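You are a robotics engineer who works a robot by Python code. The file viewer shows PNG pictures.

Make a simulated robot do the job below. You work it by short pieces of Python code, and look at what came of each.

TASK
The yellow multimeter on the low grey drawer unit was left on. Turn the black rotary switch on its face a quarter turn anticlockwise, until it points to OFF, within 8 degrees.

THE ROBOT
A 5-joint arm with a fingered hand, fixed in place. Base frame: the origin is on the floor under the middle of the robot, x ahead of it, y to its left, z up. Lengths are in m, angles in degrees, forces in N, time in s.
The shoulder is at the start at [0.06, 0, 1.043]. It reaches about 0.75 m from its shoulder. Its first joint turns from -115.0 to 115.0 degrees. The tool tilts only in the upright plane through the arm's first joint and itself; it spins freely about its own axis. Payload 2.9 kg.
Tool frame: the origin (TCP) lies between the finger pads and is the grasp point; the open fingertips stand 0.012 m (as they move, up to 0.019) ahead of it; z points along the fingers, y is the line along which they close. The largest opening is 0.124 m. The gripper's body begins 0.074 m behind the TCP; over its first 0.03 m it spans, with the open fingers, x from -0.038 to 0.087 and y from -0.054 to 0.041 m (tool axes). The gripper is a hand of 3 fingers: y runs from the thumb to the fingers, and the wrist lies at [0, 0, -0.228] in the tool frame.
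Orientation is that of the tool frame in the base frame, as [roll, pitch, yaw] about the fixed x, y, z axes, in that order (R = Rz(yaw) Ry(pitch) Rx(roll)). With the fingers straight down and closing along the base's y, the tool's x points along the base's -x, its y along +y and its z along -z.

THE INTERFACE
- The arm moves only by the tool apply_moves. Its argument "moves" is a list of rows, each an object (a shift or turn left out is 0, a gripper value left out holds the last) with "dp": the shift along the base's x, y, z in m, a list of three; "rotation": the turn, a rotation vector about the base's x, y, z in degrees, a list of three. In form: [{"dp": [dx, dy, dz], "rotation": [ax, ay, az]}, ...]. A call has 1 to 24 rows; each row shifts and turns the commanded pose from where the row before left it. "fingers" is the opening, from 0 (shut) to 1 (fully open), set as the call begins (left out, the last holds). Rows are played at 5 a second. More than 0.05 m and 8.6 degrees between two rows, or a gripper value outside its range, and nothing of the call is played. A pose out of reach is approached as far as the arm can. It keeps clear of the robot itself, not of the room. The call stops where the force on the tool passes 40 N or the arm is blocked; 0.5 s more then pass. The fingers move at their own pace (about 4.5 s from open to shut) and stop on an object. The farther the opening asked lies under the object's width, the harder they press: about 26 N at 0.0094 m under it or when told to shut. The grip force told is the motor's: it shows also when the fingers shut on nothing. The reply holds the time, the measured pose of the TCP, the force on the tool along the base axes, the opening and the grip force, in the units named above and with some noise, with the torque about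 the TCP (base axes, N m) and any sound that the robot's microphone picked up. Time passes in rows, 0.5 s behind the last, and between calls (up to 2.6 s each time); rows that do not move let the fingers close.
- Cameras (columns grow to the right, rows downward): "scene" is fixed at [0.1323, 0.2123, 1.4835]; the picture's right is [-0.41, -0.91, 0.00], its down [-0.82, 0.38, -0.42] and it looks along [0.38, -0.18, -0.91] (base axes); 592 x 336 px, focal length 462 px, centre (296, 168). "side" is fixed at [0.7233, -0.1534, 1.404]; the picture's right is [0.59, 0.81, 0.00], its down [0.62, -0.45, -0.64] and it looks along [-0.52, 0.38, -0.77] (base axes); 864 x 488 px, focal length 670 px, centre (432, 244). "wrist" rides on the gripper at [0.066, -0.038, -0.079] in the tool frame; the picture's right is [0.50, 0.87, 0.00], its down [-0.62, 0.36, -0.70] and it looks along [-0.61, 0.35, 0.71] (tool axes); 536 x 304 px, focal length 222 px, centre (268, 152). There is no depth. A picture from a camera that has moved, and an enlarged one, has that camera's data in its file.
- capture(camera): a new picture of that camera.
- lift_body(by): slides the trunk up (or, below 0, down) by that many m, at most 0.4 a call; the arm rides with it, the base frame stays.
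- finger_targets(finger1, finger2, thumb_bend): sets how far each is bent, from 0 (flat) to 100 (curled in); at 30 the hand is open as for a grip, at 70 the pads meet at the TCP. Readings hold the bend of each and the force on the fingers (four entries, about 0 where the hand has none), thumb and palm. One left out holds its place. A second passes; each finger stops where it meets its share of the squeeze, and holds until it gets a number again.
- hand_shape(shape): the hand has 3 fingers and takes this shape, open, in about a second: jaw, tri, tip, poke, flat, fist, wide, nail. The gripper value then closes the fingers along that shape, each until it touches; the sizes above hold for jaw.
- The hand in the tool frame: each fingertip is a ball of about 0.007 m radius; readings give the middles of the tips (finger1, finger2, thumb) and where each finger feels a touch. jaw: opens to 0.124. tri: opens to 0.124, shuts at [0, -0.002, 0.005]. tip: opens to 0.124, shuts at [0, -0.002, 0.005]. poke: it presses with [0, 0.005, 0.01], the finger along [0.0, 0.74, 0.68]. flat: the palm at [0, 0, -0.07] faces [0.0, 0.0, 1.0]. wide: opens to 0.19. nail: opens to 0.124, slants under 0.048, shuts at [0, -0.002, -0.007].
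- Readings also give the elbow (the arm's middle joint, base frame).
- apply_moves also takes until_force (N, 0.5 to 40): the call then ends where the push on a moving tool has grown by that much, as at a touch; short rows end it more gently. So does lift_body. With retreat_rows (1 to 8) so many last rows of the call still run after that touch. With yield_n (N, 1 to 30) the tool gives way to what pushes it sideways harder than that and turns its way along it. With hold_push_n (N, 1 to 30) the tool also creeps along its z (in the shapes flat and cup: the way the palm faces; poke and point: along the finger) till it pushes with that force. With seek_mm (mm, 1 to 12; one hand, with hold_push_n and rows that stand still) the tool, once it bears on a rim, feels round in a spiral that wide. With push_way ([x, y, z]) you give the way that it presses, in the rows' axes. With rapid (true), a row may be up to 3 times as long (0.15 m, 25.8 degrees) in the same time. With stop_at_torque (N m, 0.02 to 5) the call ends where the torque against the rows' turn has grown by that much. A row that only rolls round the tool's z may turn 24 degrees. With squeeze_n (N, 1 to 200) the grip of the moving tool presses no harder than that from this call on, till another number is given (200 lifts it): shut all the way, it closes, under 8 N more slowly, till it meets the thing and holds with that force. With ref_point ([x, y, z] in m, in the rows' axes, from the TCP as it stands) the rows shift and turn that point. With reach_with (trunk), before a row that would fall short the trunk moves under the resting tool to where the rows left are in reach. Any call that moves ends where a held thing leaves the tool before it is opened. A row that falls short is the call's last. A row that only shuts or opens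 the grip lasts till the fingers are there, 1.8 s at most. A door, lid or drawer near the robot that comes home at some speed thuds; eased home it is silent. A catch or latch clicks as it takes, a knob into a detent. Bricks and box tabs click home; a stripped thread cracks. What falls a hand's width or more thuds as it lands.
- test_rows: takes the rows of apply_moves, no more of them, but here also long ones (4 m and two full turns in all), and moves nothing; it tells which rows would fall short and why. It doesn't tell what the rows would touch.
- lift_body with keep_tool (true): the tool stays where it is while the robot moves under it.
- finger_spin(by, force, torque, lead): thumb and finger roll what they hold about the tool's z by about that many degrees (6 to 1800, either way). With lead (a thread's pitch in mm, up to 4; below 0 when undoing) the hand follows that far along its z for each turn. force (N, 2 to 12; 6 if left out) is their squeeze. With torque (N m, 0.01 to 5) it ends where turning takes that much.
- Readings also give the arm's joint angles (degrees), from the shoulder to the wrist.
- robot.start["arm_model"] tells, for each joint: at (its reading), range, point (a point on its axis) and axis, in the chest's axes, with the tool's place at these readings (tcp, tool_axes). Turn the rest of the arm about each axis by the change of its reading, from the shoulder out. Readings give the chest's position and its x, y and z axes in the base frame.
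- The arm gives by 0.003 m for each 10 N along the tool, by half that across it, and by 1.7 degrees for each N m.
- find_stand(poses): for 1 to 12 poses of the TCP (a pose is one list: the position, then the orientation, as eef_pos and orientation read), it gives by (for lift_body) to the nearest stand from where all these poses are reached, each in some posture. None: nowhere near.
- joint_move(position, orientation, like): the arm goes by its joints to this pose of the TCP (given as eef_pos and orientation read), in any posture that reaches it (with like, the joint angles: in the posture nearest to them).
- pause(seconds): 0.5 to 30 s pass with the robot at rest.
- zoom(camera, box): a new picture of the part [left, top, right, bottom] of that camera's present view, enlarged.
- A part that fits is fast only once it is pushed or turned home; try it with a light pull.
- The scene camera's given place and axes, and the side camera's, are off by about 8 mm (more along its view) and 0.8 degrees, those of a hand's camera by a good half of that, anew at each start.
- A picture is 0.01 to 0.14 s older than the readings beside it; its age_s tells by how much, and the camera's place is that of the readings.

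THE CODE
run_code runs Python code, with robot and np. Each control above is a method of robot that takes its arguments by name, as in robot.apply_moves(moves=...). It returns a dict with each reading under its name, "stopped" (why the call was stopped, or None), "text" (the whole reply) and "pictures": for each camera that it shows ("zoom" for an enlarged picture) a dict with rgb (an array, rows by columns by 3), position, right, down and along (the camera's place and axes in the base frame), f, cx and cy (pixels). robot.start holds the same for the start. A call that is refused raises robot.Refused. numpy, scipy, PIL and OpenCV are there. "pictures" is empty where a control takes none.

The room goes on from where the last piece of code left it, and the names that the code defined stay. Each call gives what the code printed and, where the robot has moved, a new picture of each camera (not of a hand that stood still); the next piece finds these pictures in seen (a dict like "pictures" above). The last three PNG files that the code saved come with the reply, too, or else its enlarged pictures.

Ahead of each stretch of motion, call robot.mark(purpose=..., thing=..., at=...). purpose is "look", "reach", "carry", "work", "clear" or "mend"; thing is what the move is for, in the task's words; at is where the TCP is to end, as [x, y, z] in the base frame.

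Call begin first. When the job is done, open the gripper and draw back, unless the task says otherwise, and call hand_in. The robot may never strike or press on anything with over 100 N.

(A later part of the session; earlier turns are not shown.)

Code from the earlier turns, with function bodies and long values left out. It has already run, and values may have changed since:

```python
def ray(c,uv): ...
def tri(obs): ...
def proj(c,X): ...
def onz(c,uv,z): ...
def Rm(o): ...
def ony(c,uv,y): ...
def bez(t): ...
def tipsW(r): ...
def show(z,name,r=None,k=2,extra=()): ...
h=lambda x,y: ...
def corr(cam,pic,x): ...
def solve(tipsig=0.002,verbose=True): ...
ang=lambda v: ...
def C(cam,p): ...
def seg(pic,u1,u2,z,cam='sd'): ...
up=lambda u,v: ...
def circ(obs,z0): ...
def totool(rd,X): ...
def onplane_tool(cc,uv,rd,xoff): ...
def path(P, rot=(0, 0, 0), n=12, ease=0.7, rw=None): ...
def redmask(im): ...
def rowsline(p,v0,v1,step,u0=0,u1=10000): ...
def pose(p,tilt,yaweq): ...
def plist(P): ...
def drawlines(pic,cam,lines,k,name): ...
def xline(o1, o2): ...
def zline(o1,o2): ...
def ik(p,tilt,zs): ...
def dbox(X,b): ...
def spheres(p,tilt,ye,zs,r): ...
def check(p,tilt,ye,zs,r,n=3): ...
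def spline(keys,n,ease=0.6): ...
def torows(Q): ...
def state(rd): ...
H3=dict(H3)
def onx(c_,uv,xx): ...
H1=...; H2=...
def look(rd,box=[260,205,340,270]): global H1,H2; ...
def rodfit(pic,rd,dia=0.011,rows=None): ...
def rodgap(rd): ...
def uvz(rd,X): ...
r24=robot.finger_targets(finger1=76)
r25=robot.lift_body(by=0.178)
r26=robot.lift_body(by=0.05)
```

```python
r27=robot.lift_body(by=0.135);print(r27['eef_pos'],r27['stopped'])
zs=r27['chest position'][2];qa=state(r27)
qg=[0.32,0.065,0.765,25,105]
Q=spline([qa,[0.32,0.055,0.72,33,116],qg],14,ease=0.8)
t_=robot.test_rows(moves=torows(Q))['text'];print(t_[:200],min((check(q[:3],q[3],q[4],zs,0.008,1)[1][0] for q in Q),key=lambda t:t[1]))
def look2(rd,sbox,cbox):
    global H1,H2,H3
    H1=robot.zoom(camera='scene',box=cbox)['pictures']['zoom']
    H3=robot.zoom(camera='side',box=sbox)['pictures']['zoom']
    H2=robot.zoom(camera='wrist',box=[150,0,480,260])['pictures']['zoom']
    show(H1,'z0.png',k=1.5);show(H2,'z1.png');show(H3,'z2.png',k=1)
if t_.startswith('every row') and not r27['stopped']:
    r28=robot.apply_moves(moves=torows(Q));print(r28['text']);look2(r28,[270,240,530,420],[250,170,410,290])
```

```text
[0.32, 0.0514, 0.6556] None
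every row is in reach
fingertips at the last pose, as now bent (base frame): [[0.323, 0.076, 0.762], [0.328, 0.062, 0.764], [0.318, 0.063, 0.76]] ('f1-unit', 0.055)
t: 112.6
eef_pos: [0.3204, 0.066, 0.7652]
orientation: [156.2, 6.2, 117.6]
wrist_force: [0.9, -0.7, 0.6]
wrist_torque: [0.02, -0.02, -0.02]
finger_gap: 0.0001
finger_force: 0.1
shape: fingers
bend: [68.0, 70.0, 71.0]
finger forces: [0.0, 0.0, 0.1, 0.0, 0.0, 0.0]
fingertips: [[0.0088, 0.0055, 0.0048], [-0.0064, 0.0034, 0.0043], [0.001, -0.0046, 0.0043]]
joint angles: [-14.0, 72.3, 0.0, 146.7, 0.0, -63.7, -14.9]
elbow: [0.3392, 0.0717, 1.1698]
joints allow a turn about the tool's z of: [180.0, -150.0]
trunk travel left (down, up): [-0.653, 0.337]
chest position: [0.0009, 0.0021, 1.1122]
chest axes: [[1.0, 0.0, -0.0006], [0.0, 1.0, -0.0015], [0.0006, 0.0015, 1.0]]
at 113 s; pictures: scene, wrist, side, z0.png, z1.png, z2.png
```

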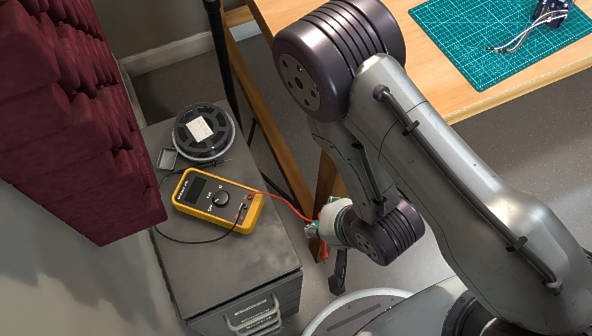

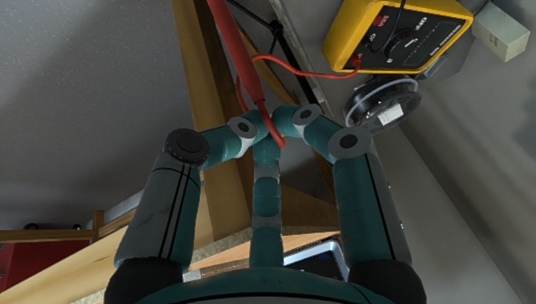

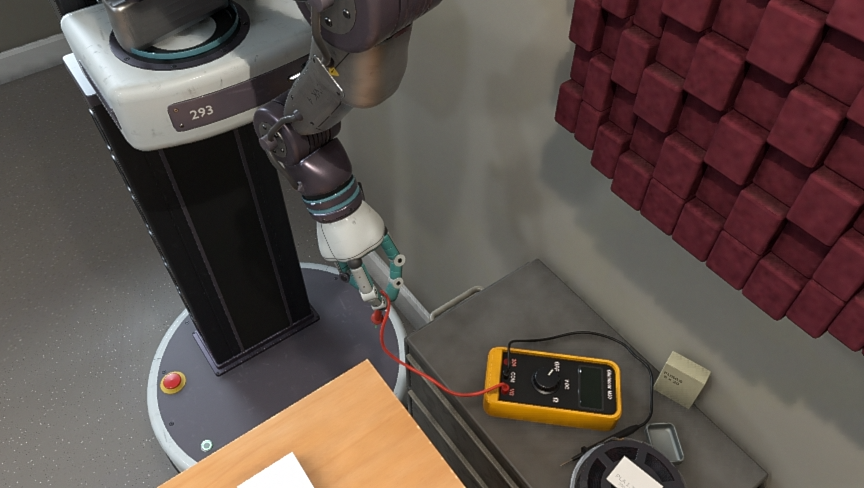

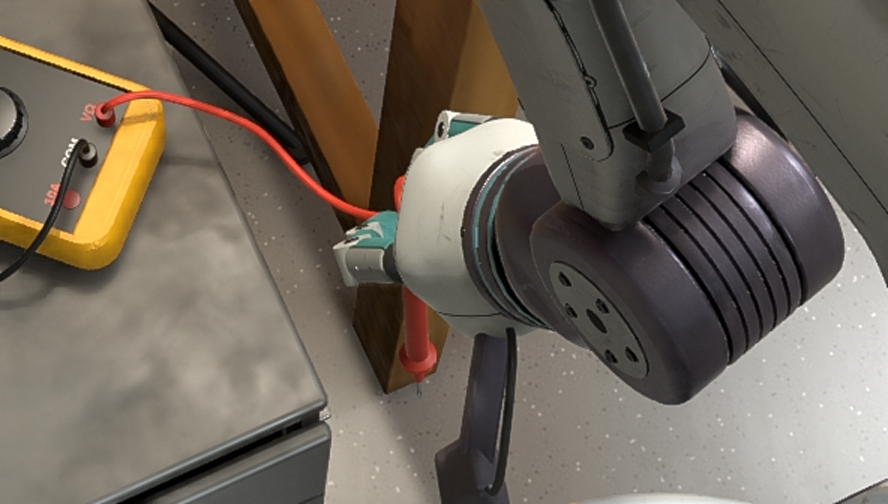

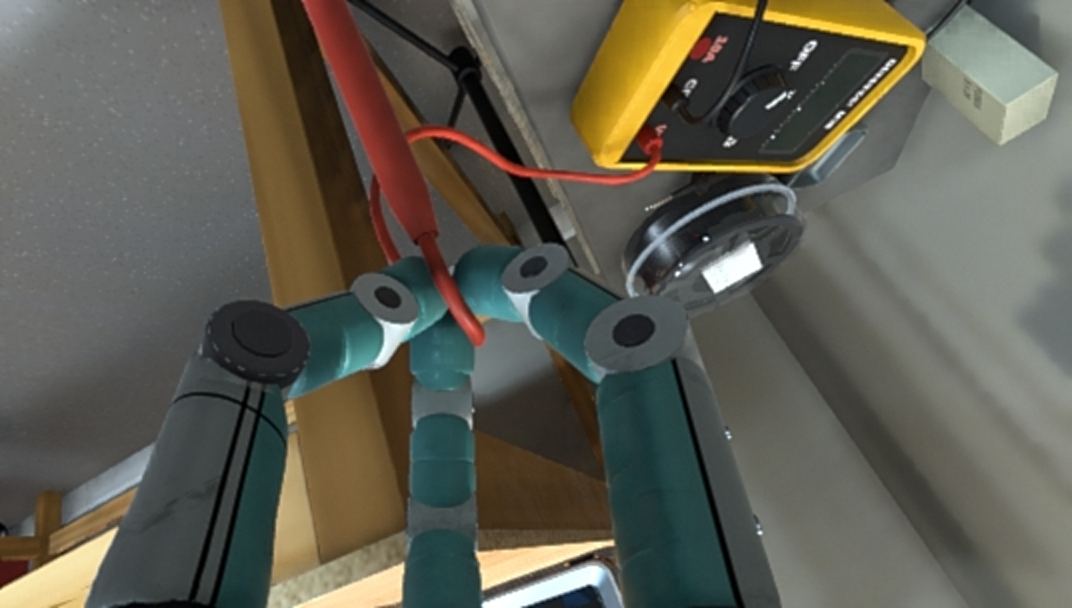

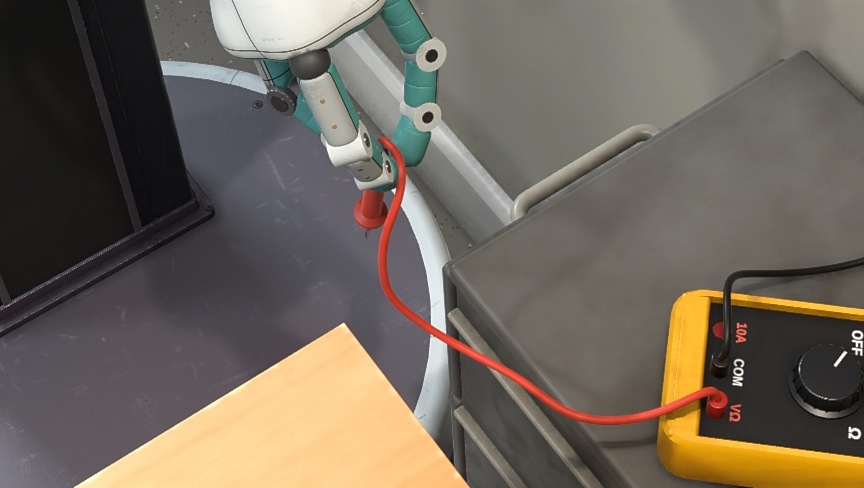

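```python
for o1,o2 in (((419,395),(367,238)),((419,361),(371,213))):
    X,e=tri([(C('sc',H1),(o1[0]/1.5,o1[1]/1.5)),(C('sd',H3),o2)]);print(X,e,X-r28['eef_pos'],ang(X-r28['eef_pos']))
qh=[0.337,0.21,0.755,12,15]
Q=spline([qg,[0.335,0.135,0.762,17,60],qh],20,ease=0.7)
t_=robot.test_rows(moves=torows(Q))['text'];m_=min((check(q[:3],q[3],q[4],zs,0.008,1)[1][0] for q in Q),key=lambda t:t[1]);print(t_[:200],m_,max(np.linalg.norm(r['rotation']) for r in torows(Q)))
if t_.startswith('every row') and m_[1]>0.012 and X[2]>0.66:
    r29=robot.apply_moves(moves=torows(Q));print(r29['text']);look2(r29,[370,200,630,400],[160,190,330,320])
```

```text
[0.282  0.0751 0.6374] [0.0004, 0.0004] [-0.0384  0.0091 -0.1278] 166.68008344900537
[0.2896 0.0744 0.6696] [0.0001, 0.0001] [-0.0308  0.0084 -0.0956] 164.82211041379898
every row is in reach
fingertips at the last pose, as now bent (base frame): [[0.348, 0.215, 0.753], [0.337, 0.204, 0.751], [0.334, 0.214, 0.752]] ('cam-wall', 0.054) 4.644304501429475
t: 117.6
eef_pos: [0.3367, 0.2104, 0.7548]
orientation: [176.7, -11.5, 52.8]
wrist_force: [-0.1, -0.5, -0.3]
wrist_torque: [-0.02, 0.01, 0.0]
finger_gap: 0.0001
finger_force: 0.0
shape: fingers
bend: [68.0, 70.0, 71.0]
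finger forces: [0.1, 0.0, 0.0, 0.0, 0.1, 0.0]
fingertips: [[0.0088, 0.0055, 0.0048], [-0.0064, 0.0034, 0.0043], [0.001, -0.0046, 0.0043]]
joint angles: [-37.1, 64.8, 0.0, 118.7, 0.0, -15.7, 74.8]
elbow: [0.2856, 0.1678, 1.2073]
joints allow a turn about the tool's z of: [90.0, -240.0]
trunk travel left (down, up): [-0.653, 0.337]
chest position: [0.0005, 0.0015, 1.1119]
chest axes: [[1.0, 0.0, -0.0005], [0.0, 1.0, -0.0022], [0.0005, 0.0022, 1.0]]
at 118 s; pictures: scene, wrist, side, z0.png, z1.png, z2.png
```

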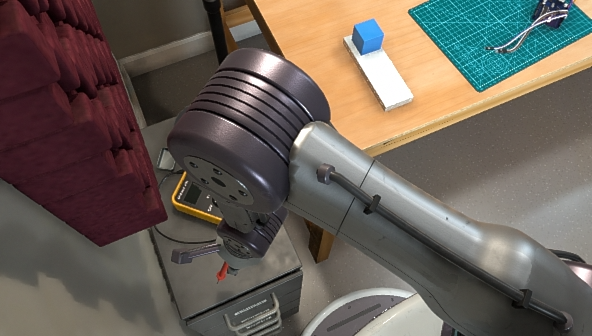

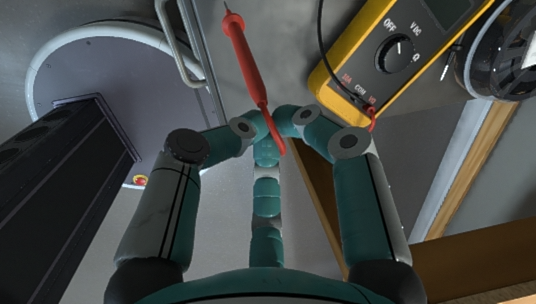

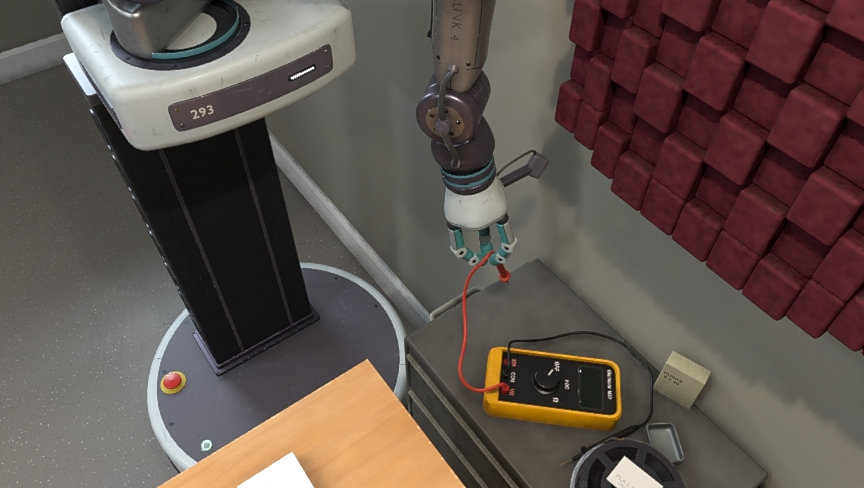

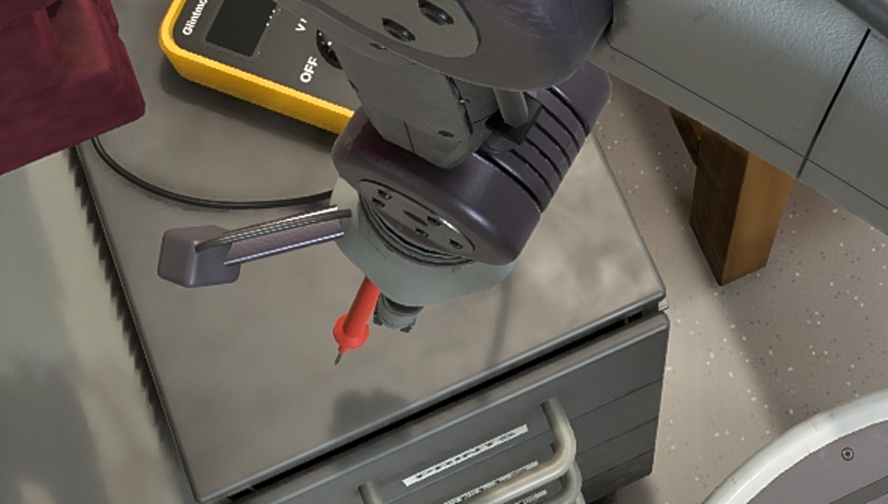

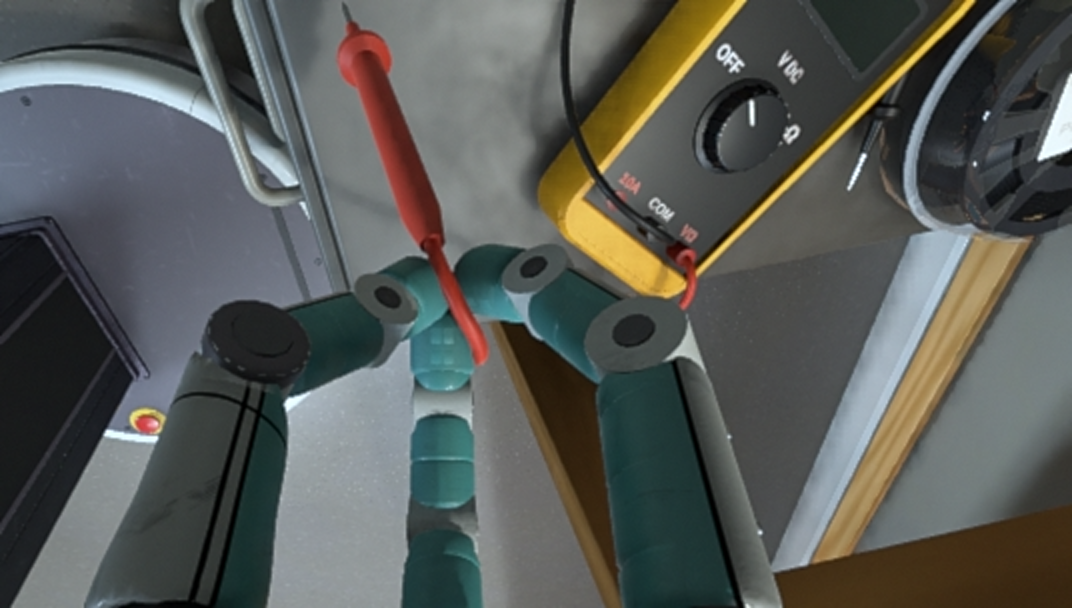

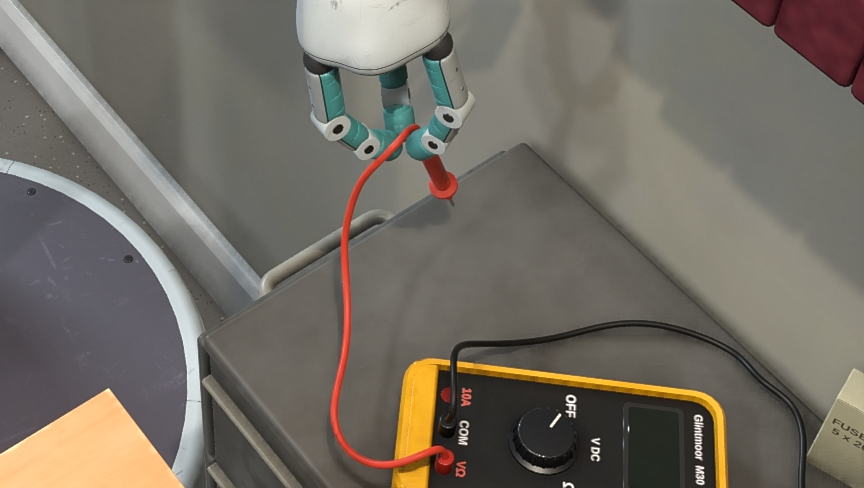

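```python
T,e=tri([(C('sc',H1),(337/1.5,363/1.5)),(C('sd',H3),(453,205)),(C('wr',H2),h(343,3))]);p=np.array(r29['eef_pos']);print(T,e,T-p,np.linalg.norm(T-p))
Tg=np.array([0.335,0.248,0.612]);Lr=np.linalg.norm(T-p);k1=Tg+(p-T)
a0=np.arctan2(k1[2]-Tg[2],Tg[1]-k1[1]);a1=np.arcsin((0.6265-Tg[2])/Lr)
keys=[qh,[*k1,11,13]]
for f in (0.25,0.5,0.75,1):
    a_=a0+(a1-a0)*f;keys.append([k1[0]+(0.334-k1[0])*f,Tg[1]-Lr*np.cos(a_),Tg[2]+Lr*np.sin(a_),11*(1-f),13-5*f])
print(np.array(keys))
Q=spline(keys,22,ease=0.7);qi=Q[-1]
t_=robot.test_rows(moves=torows(Q))['text'];print(t_[:200])
if t_.startswith('every row') and max(e)<0.003 and abs(Lr-0.133)<0.01:
    robot.mark(purpose='mend',thing='red test probe, back onto the drawer unit',at=list(map(float,qi[:3])))
    r30=robot.apply_moves(moves=torows(Q));print(r30['text']);look2(r30,[350,270,570,430],[190,190,350,310])
```

```text
[0.329  0.2667 0.6361] [0.001, 0.0005, 0.0014] [-0.0077  0.0563 -0.1187] 0.13163935322076087
[[ 0.337   0.21    0.755  12.     15.    ]
 [ 0.3427  0.1917  0.7307 11.     13.    ]
 [ 0.3405  0.1635  0.7129  8.25   11.75  ]
 [ 0.3383  0.1408  0.6884  5.5    10.5   ]
 [ 0.3362  0.125   0.659   2.75    9.25  ]
 [ 0.334   0.1172  0.6265  0.      8.    ]]
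every row is in reach
fingertips at the last pose, as now bent (base frame): [[0.345, 0.118, 0.622], [0.331, 0.112, 0.623], [0.332, 0.122, 0.623]]
t: 120.2
eef_pos: [0.3401, 0.1485, 0.699]
orientation: [178.5, -6.4, 39.2]
wrist_force: [0.3, 0.4, -0.1]
wrist_torque: [0.0, -0.01, 0.02]
finger_gap: 0.0001
finger_force: 0.0
shape: fingers
bend: [68.0, 70.0, 71.0]
finger forces: [0.0, 0.0, 0.1, 0.0, 0.0, 0.0]
fingertips: [[0.0088, 0.0055, 0.0048], [-0.0064, 0.0034, 0.0043], [0.001, -0.0046, 0.0043]]
joint angles: [-27.7, 75.0, 0.0, 113.9, 0.0, -15.4, 78.6]
elbow: [0.3217, 0.1347, 1.157]
joints allow a turn about the tool's z of: [90.0, -250.0]
trunk travel left (down, up): [-0.653, 0.337]
chest position: [0.0008, 0.0011, 1.1119]
chest axes: [[1.0, 0.0, -0.0008], [0.0, 1.0, -0.0018], [0.0008, 0.0018, 1.0]]
stopped in row 12: the held thing left the tool; the commanded pose is now the measured one
at 120 s; pictures: scene, wrist, side, z0.png, z1.png, z2.png
```

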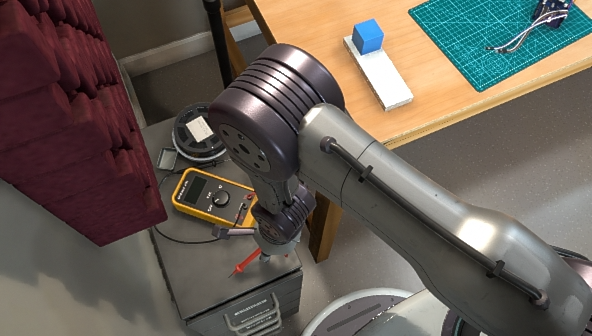

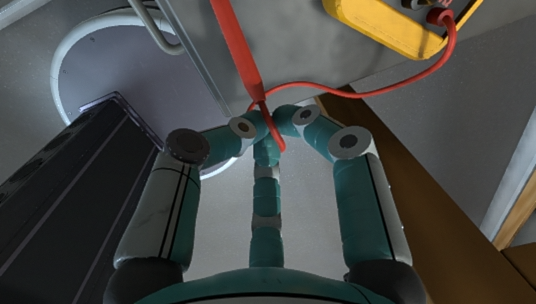

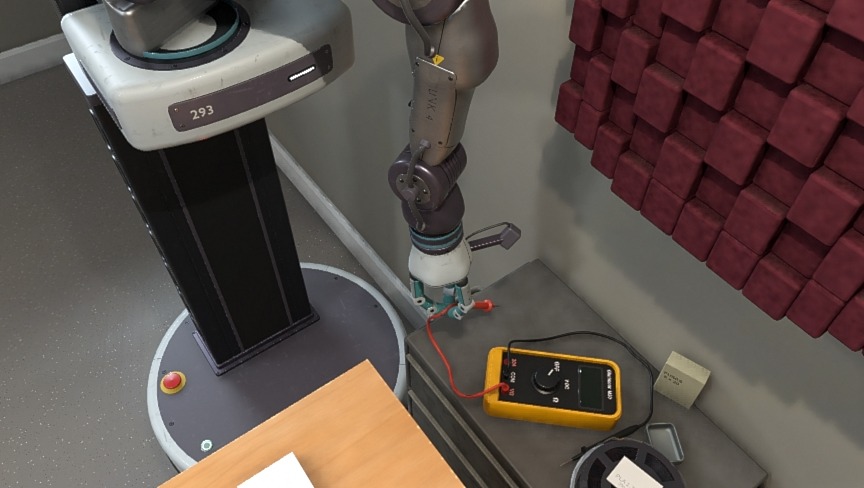

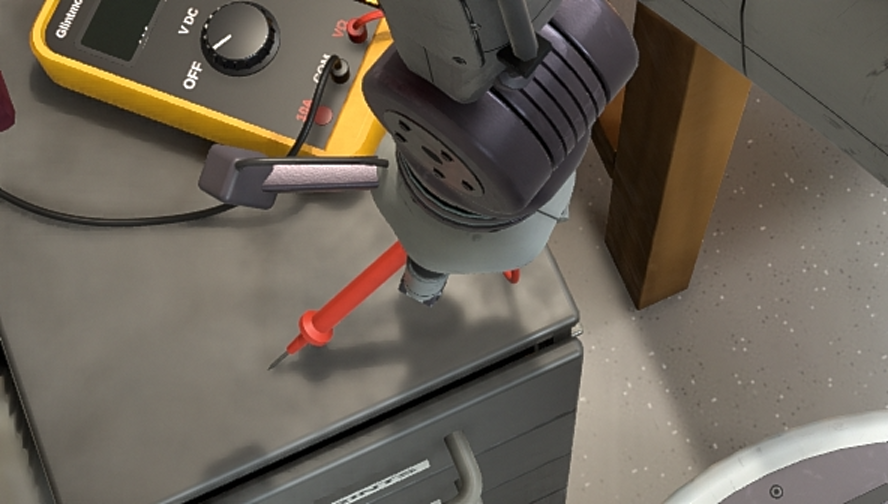

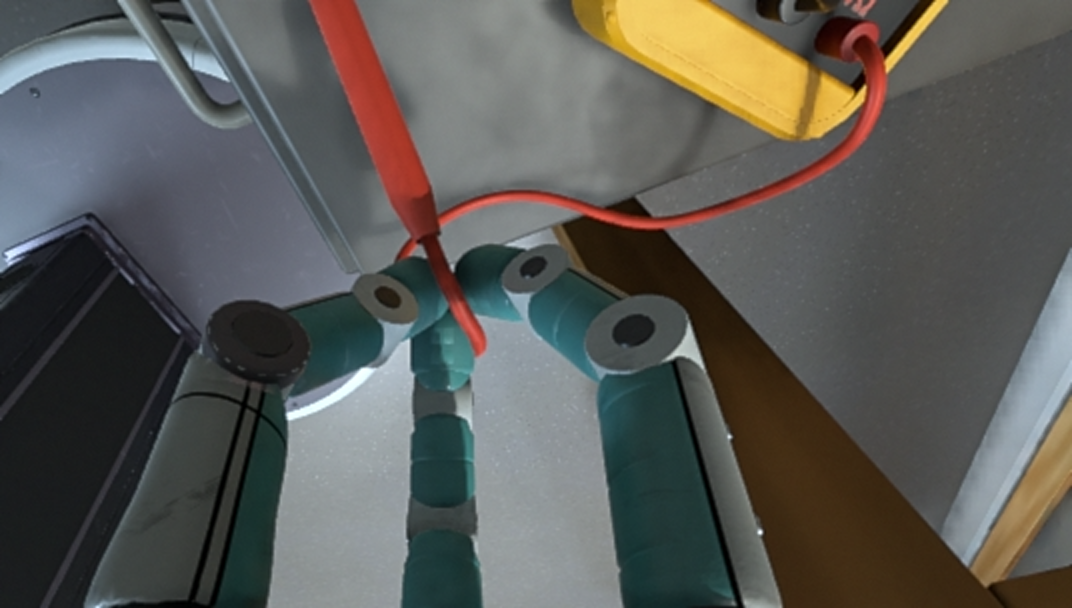

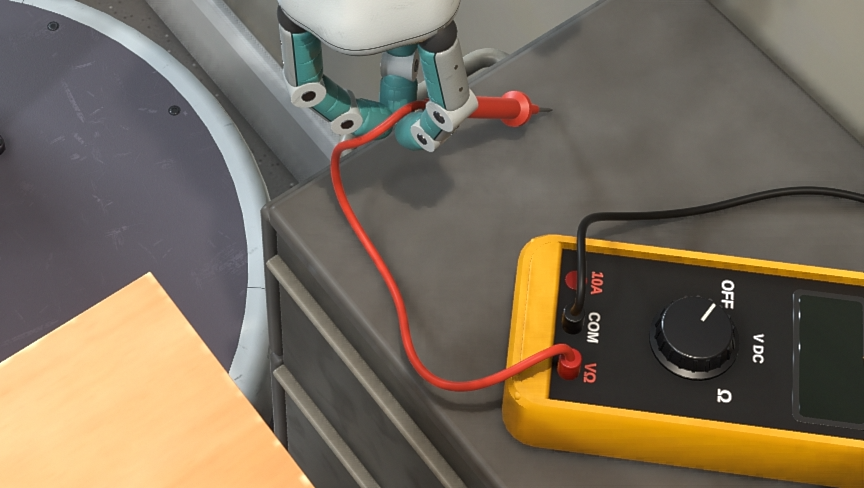

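```python
T,e=tri([(C('sc',H1),(269/1.5,369/1.5)),(C('sd',H3),(551,110))]);p=np.array(r30['eef_pos']);print(T,e,np.linalg.norm(T-p))
qa=state(r30);qi=[0.336,0.121,0.6265,0,8]
Q=spline([qa,[0.338,0.130,0.664,3,9.5],qi],10,ease=0.8)
r31=robot.apply_moves(moves=torows(Q));print(r31['text']);look2(r31,[350,270,570,430],[190,190,350,310])
```

```text
[0.3377 0.2457 0.6087] [0.0006, 0.0006] 0.132733918906575
t: 122.9
eef_pos: [0.3369, 0.1212, 0.6274]
orientation: [179.9, 0.1, 31.5]
wrist_force: [-0.2, 0.2, -0.5]
wrist_torque: [0.03, -0.01, -0.02]
finger_gap: 0.0001
finger_force: 0.2
shape: fingers
bend: [68.0, 70.0, 71.0]
finger forces: [0.0, 0.1, 0.0, 0.0, 0.0, 0.0]
fingertips: [[0.0088, 0.0055, 0.0048], [-0.0064, 0.0034, 0.0043], [0.001, -0.0046, 0.0043]]
joint angles: [-23.5, 88.7, 0.0, 97.9, 0.0, -6.6, 82.0]
elbow: [0.3316, 0.1207, 1.083]
joints allow a turn about the tool's z of: [90.0, -250.0]
trunk travel left (down, up): [-0.653, 0.337]
chest position: [0.0008, 0.0011, 1.1119]
chest axes: [[1.0, 0.0, -0.0008], [0.0, 1.0, -0.0018], [0.0008, 0.0018, 1.0]]
at 123 s; pictures: scene, wrist, side, z0.png, z1.png, z2.png
```

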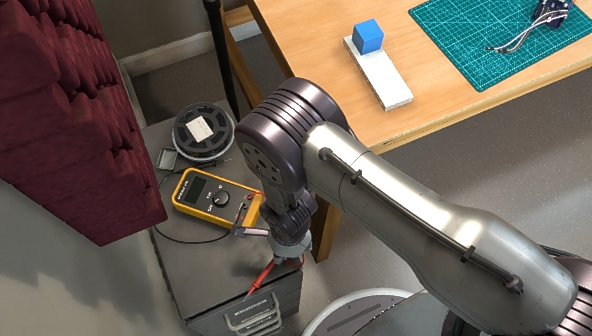

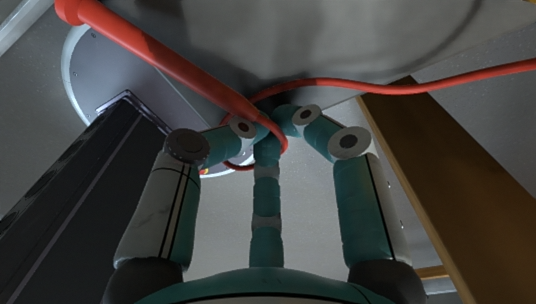

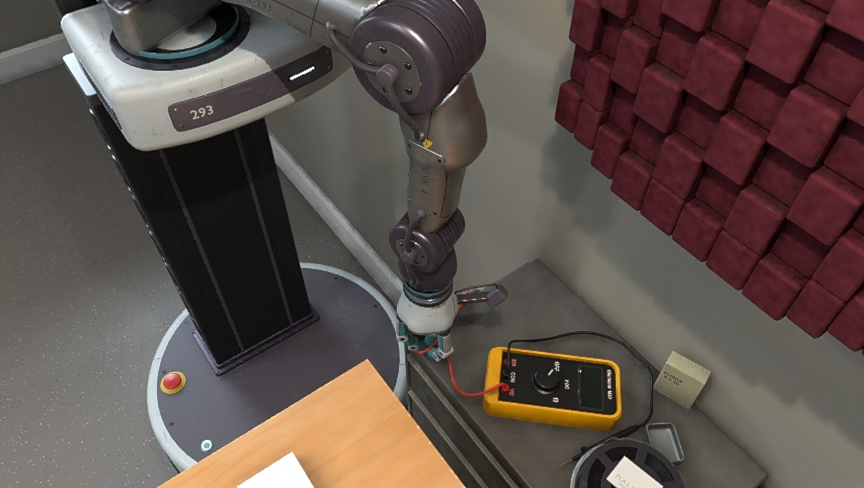

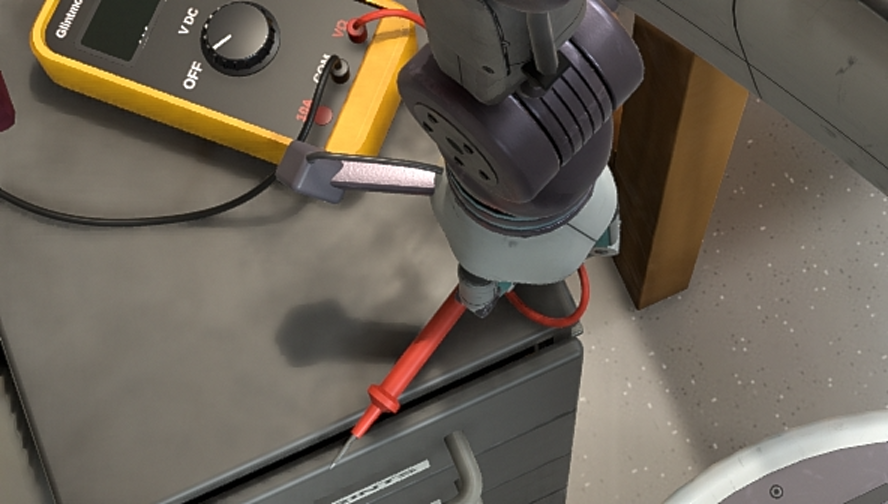

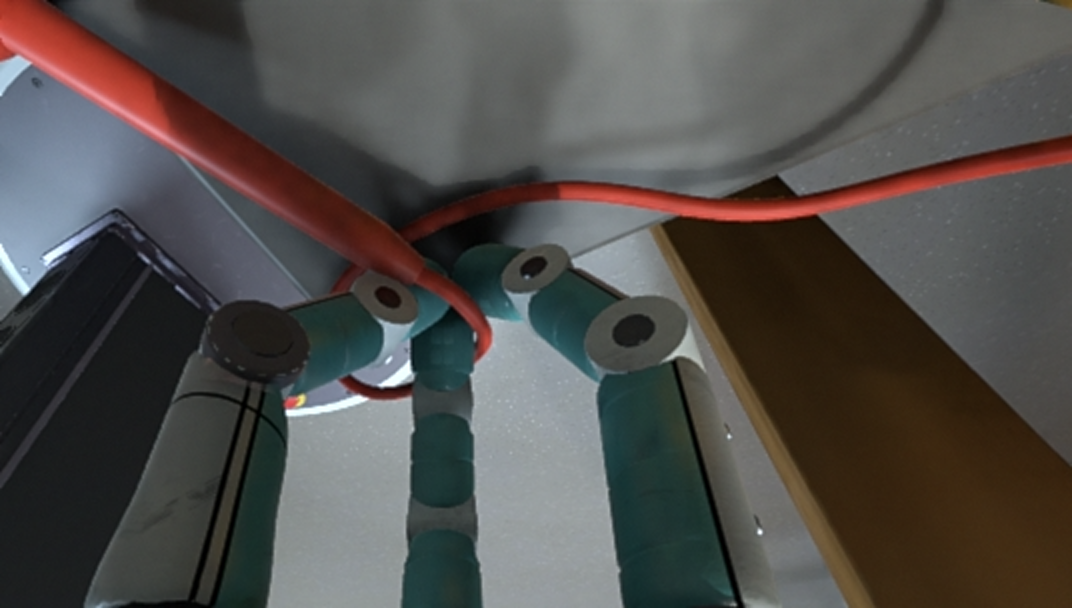

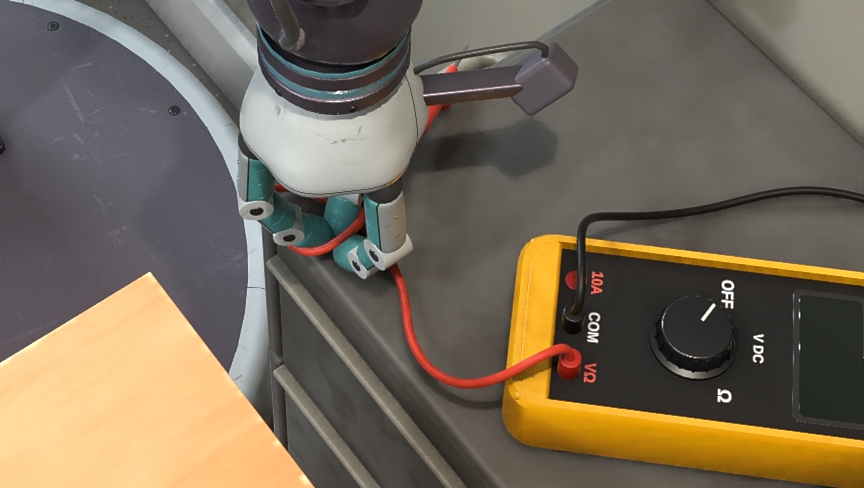

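```python
qa=state(r31);qj=[0.358,0.155,0.745,5,25]
Q=spline([qa,[0.347,0.121,0.655,1,12],[0.356,0.132,0.70,3,18],qj],15,ease=0.7)
t_=robot.test_rows(moves=torows(Q))['text'];print(t_[:200])
robot.mark(purpose='mend',thing='red test probe, back onto the drawer unit',at=qj[:3])
r32=robot.apply_moves(moves=torows(Q));print(r32['text']);look2(r32,[350,250,570,430],[190,180,350,310])
```

```text
every row is in reach
fingertips at the last pose, as now bent (base frame): [[0.367, 0.159, 0.741], [0.356, 0.149, 0.741], [0.354, 0.158, 0.741]]
t: 126.3
eef_pos: [0.3575, 0.1543, 0.7463]
orientation: [177.8, -4.5, 52.5]
wrist_force: [0.0, 0.2, -0.6]
wrist_torque: [0.02, -0.01, 0.02]
finger_gap: 0.0001
finger_force: 0.2
shape: fingers
bend: [68.0, 70.0, 71.0]
finger forces: [0.0, 0.0, 0.0, 0.0, 0.0, 0.0]
fingertips: [[0.0088, 0.0055, 0.0048], [-0.0064, 0.0034, 0.0043], [0.001, -0.0046, 0.0043]]
joint angles: [-27.2, 66.4, 0.0, 114.1, 0.0, -5.5, 64.8]
elbow: [0.31, 0.1291, 1.1974]
joints allow a turn about the tool's z of: [100.0, -230.0]
trunk travel left (down, up): [-0.653, 0.337]
chest position: [0.0007, 0.0012, 1.1119]
chest axes: [[1.0, 0.0, -0.0007], [0.0, 1.0, -0.0019], [0.0007, 0.0019, 1.0]]
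at 127 s; pictures: scene, wrist, side, z0.png, z1.png, z2.png
```

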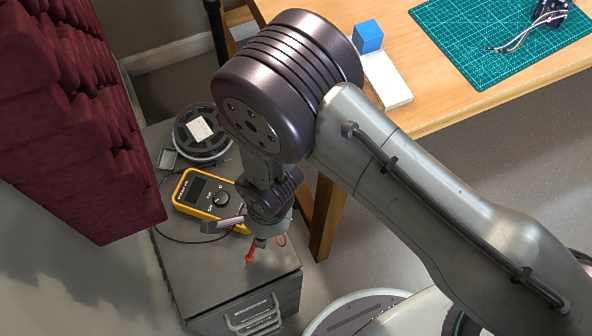

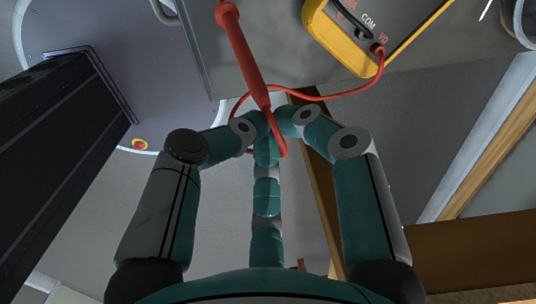

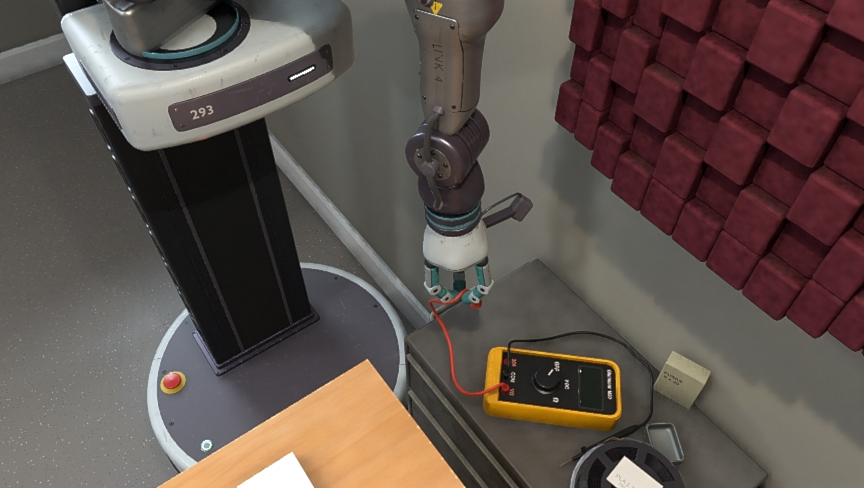

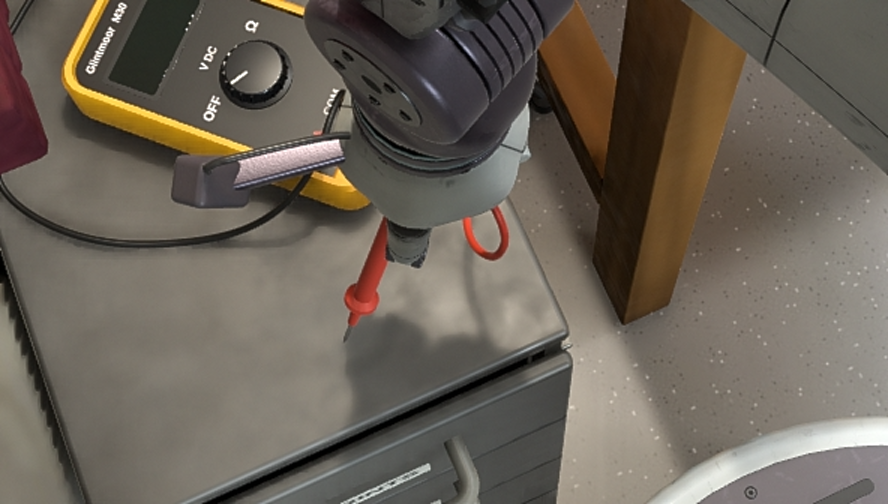

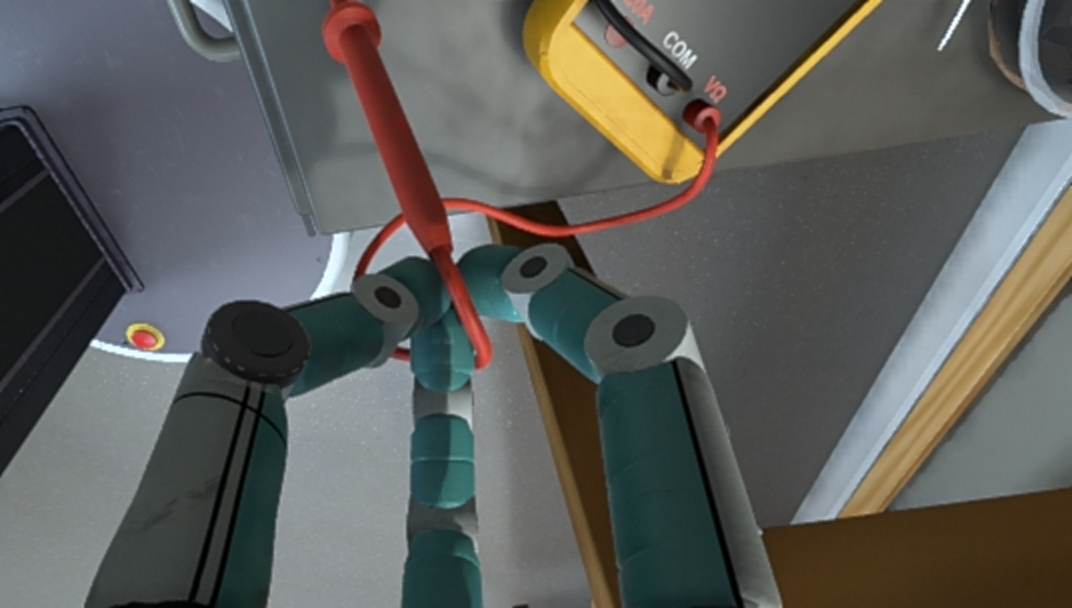

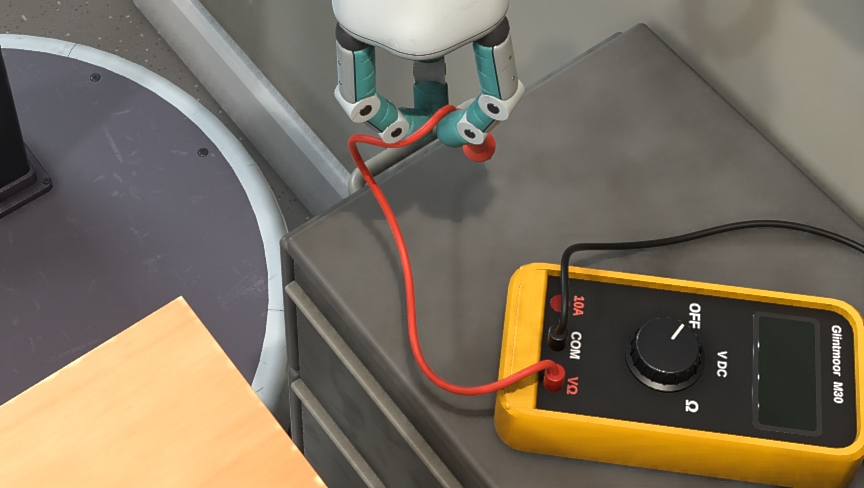

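```python
qa=state(r32);qk=[0.346,0.119,0.628,0,-15]
Q=spline([qa,[0.352,0.158,0.72,4,13],[0.349,0.136,0.68,2,0],qk],18,ease=0.7)
t_=robot.test_rows(moves=torows(Q))['text'];print(t_[:200])
robot.mark(purpose='mend',thing='red test probe, back onto the drawer unit',at=qk[:3])
r33=robot.apply_moves(moves=torows(Q));print(r33['text']);look2(r33,[350,270,570,430],[190,190,350,310])
```

```text
every row is in reach
fingertips at the last pose, as now bent (base frame): [[0.356, 0.116, 0.622], [0.34, 0.116, 0.623], [0.345, 0.125, 0.623]]
t: 131.3
eef_pos: [0.3456, 0.12, 0.6276]
orientation: [179.9, -0.2, 7.8]
wrist_force: [0.3, 0.0, 0.4]
wrist_torque: [0.0, -0.02, 0.01]
finger_gap: 0.0001
finger_force: 0.1
shape: fingers
bend: [68.0, 70.0, 71.0]
finger forces: [0.0, 0.1, 0.0, 0.0, 0.0, 0.0]
fingertips: [[0.0088, 0.0055, 0.0048], [-0.0064, 0.0034, 0.0043], [0.001, -0.0046, 0.0043]]
joint angles: [-22.7, 89.0, 0.0, 95.7, 0.0, -4.9, 104.9]
elbow: [0.3304, 0.1114, 1.0838]
joints allow a turn about the tool's z of: [60.0, -270.0]
trunk travel left (down, up): [-0.653, 0.337]
chest position: [0.0008, 0.0011, 1.1119]
chest axes: [[1.0, 0.0, -0.0008], [0.0, 1.0, -0.0018], [0.0008, 0.0018, 1.0]]
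at 131 s; pictures: scene, wrist, side, z0.png, z1.png, z2.png
```

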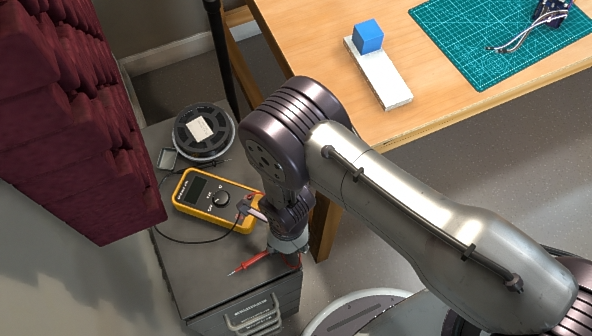

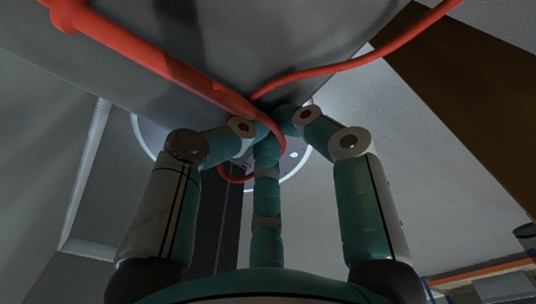

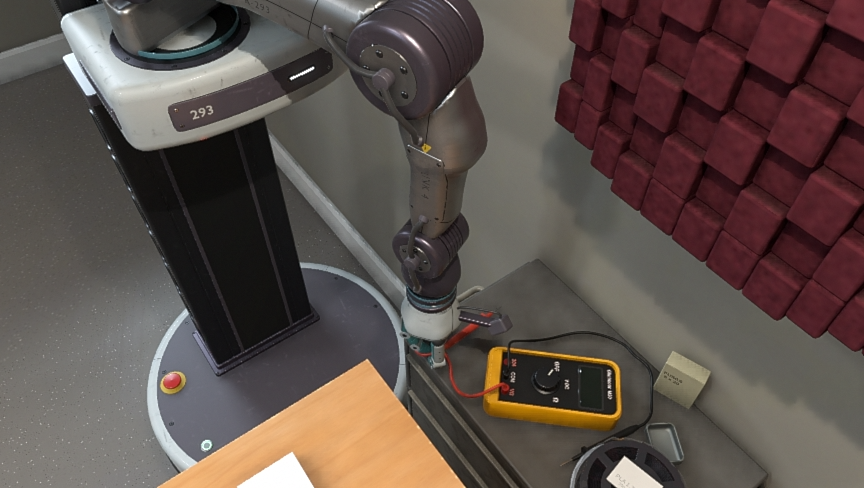

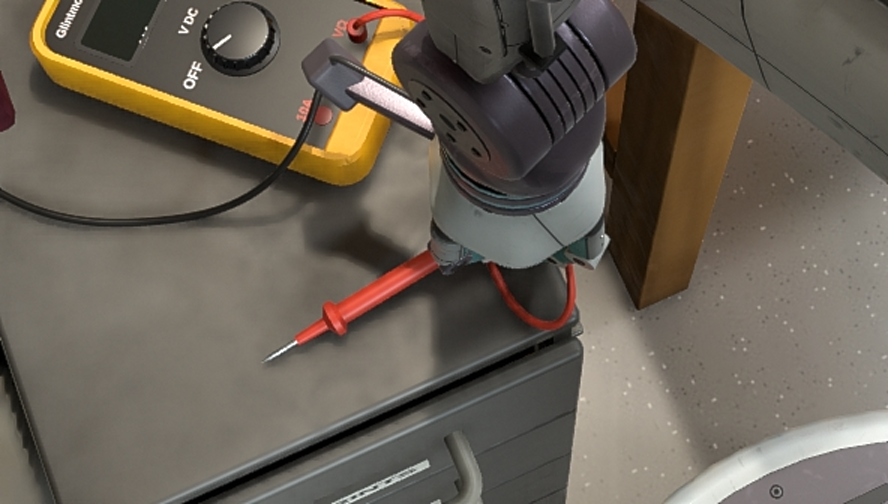

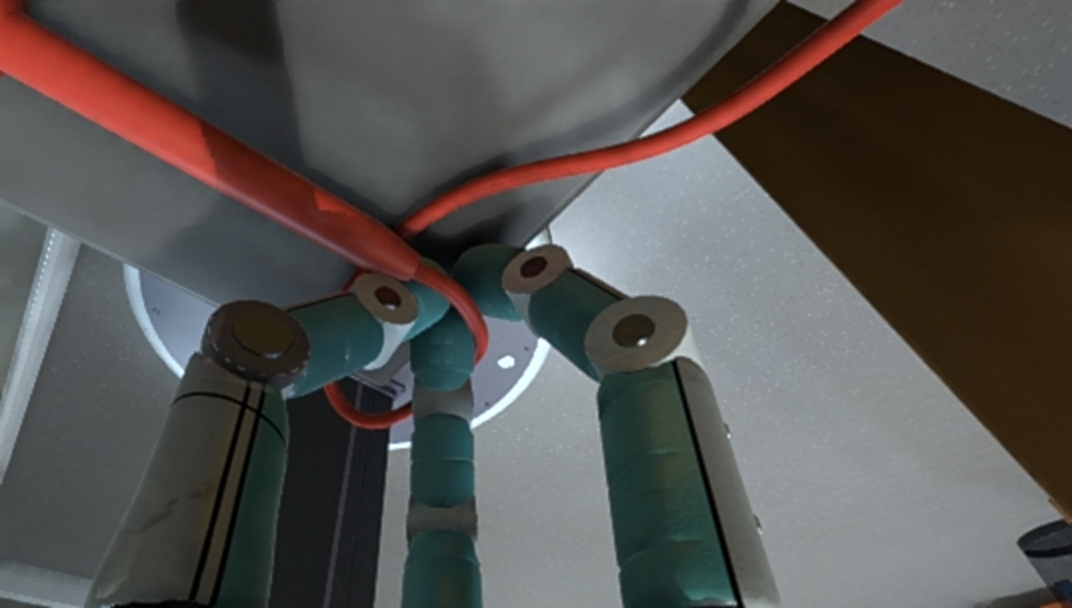

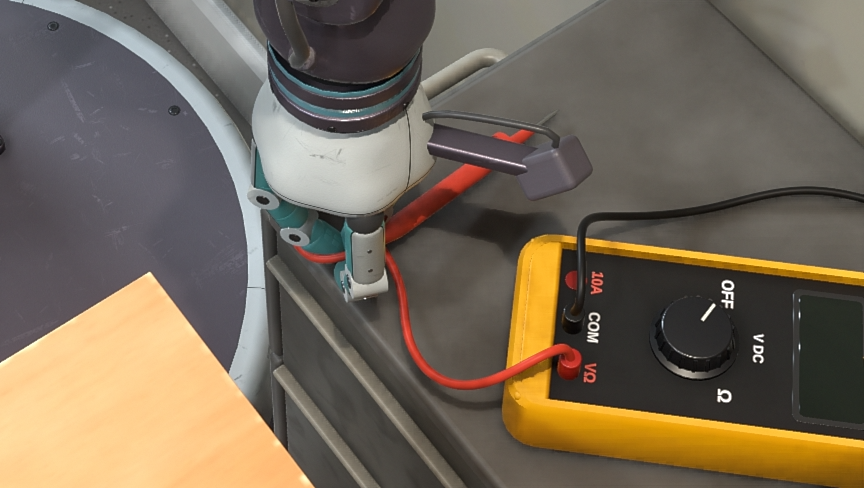

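```python
r34=robot.finger_targets(finger1=59,finger2=62,thumb_bend=62);print(r34['text']);look2(r34,[350,270,570,430],[190,190,350,310])
```

```text
t: 132.7
eef_pos: [0.3457, 0.1197, 0.6281]
orientation: [179.9, -0.2, 7.8]
wrist_force: [0.2, -0.1, -0.4]
mean force: [0.15, 0.01, -0.01]
wrist_torque: [0.01, 0.01, -0.01]
finger_gap: 0.0146
finger_force: 0.0
shape: fingers
bend: [63.0, 67.0, 63.0]
finger forces: [0.1, 0.0, 0.0, 0.0, 0.1, 0.0]
fingertips: [[0.0155, 0.0081, 0.0056], [-0.0107, 0.0052, 0.0036], [-0.0001, -0.0171, 0.0039]]
joint angles: [-22.6, 88.9, 0.0, 95.8, 0.0, -4.9, 104.8]
elbow: [0.3304, 0.1114, 1.0838]
trunk travel left (down, up): [-0.653, 0.337]
chest position: [0.0008, 0.0011, 1.1119]
chest axes: [[1.0, 0.0, -0.0008], [0.0, 1.0, -0.0018], [0.0008, 0.0018, 1.0]]
at 133 s; pictures: scene, wrist, side, z0.png, z1.png, z2.png
```

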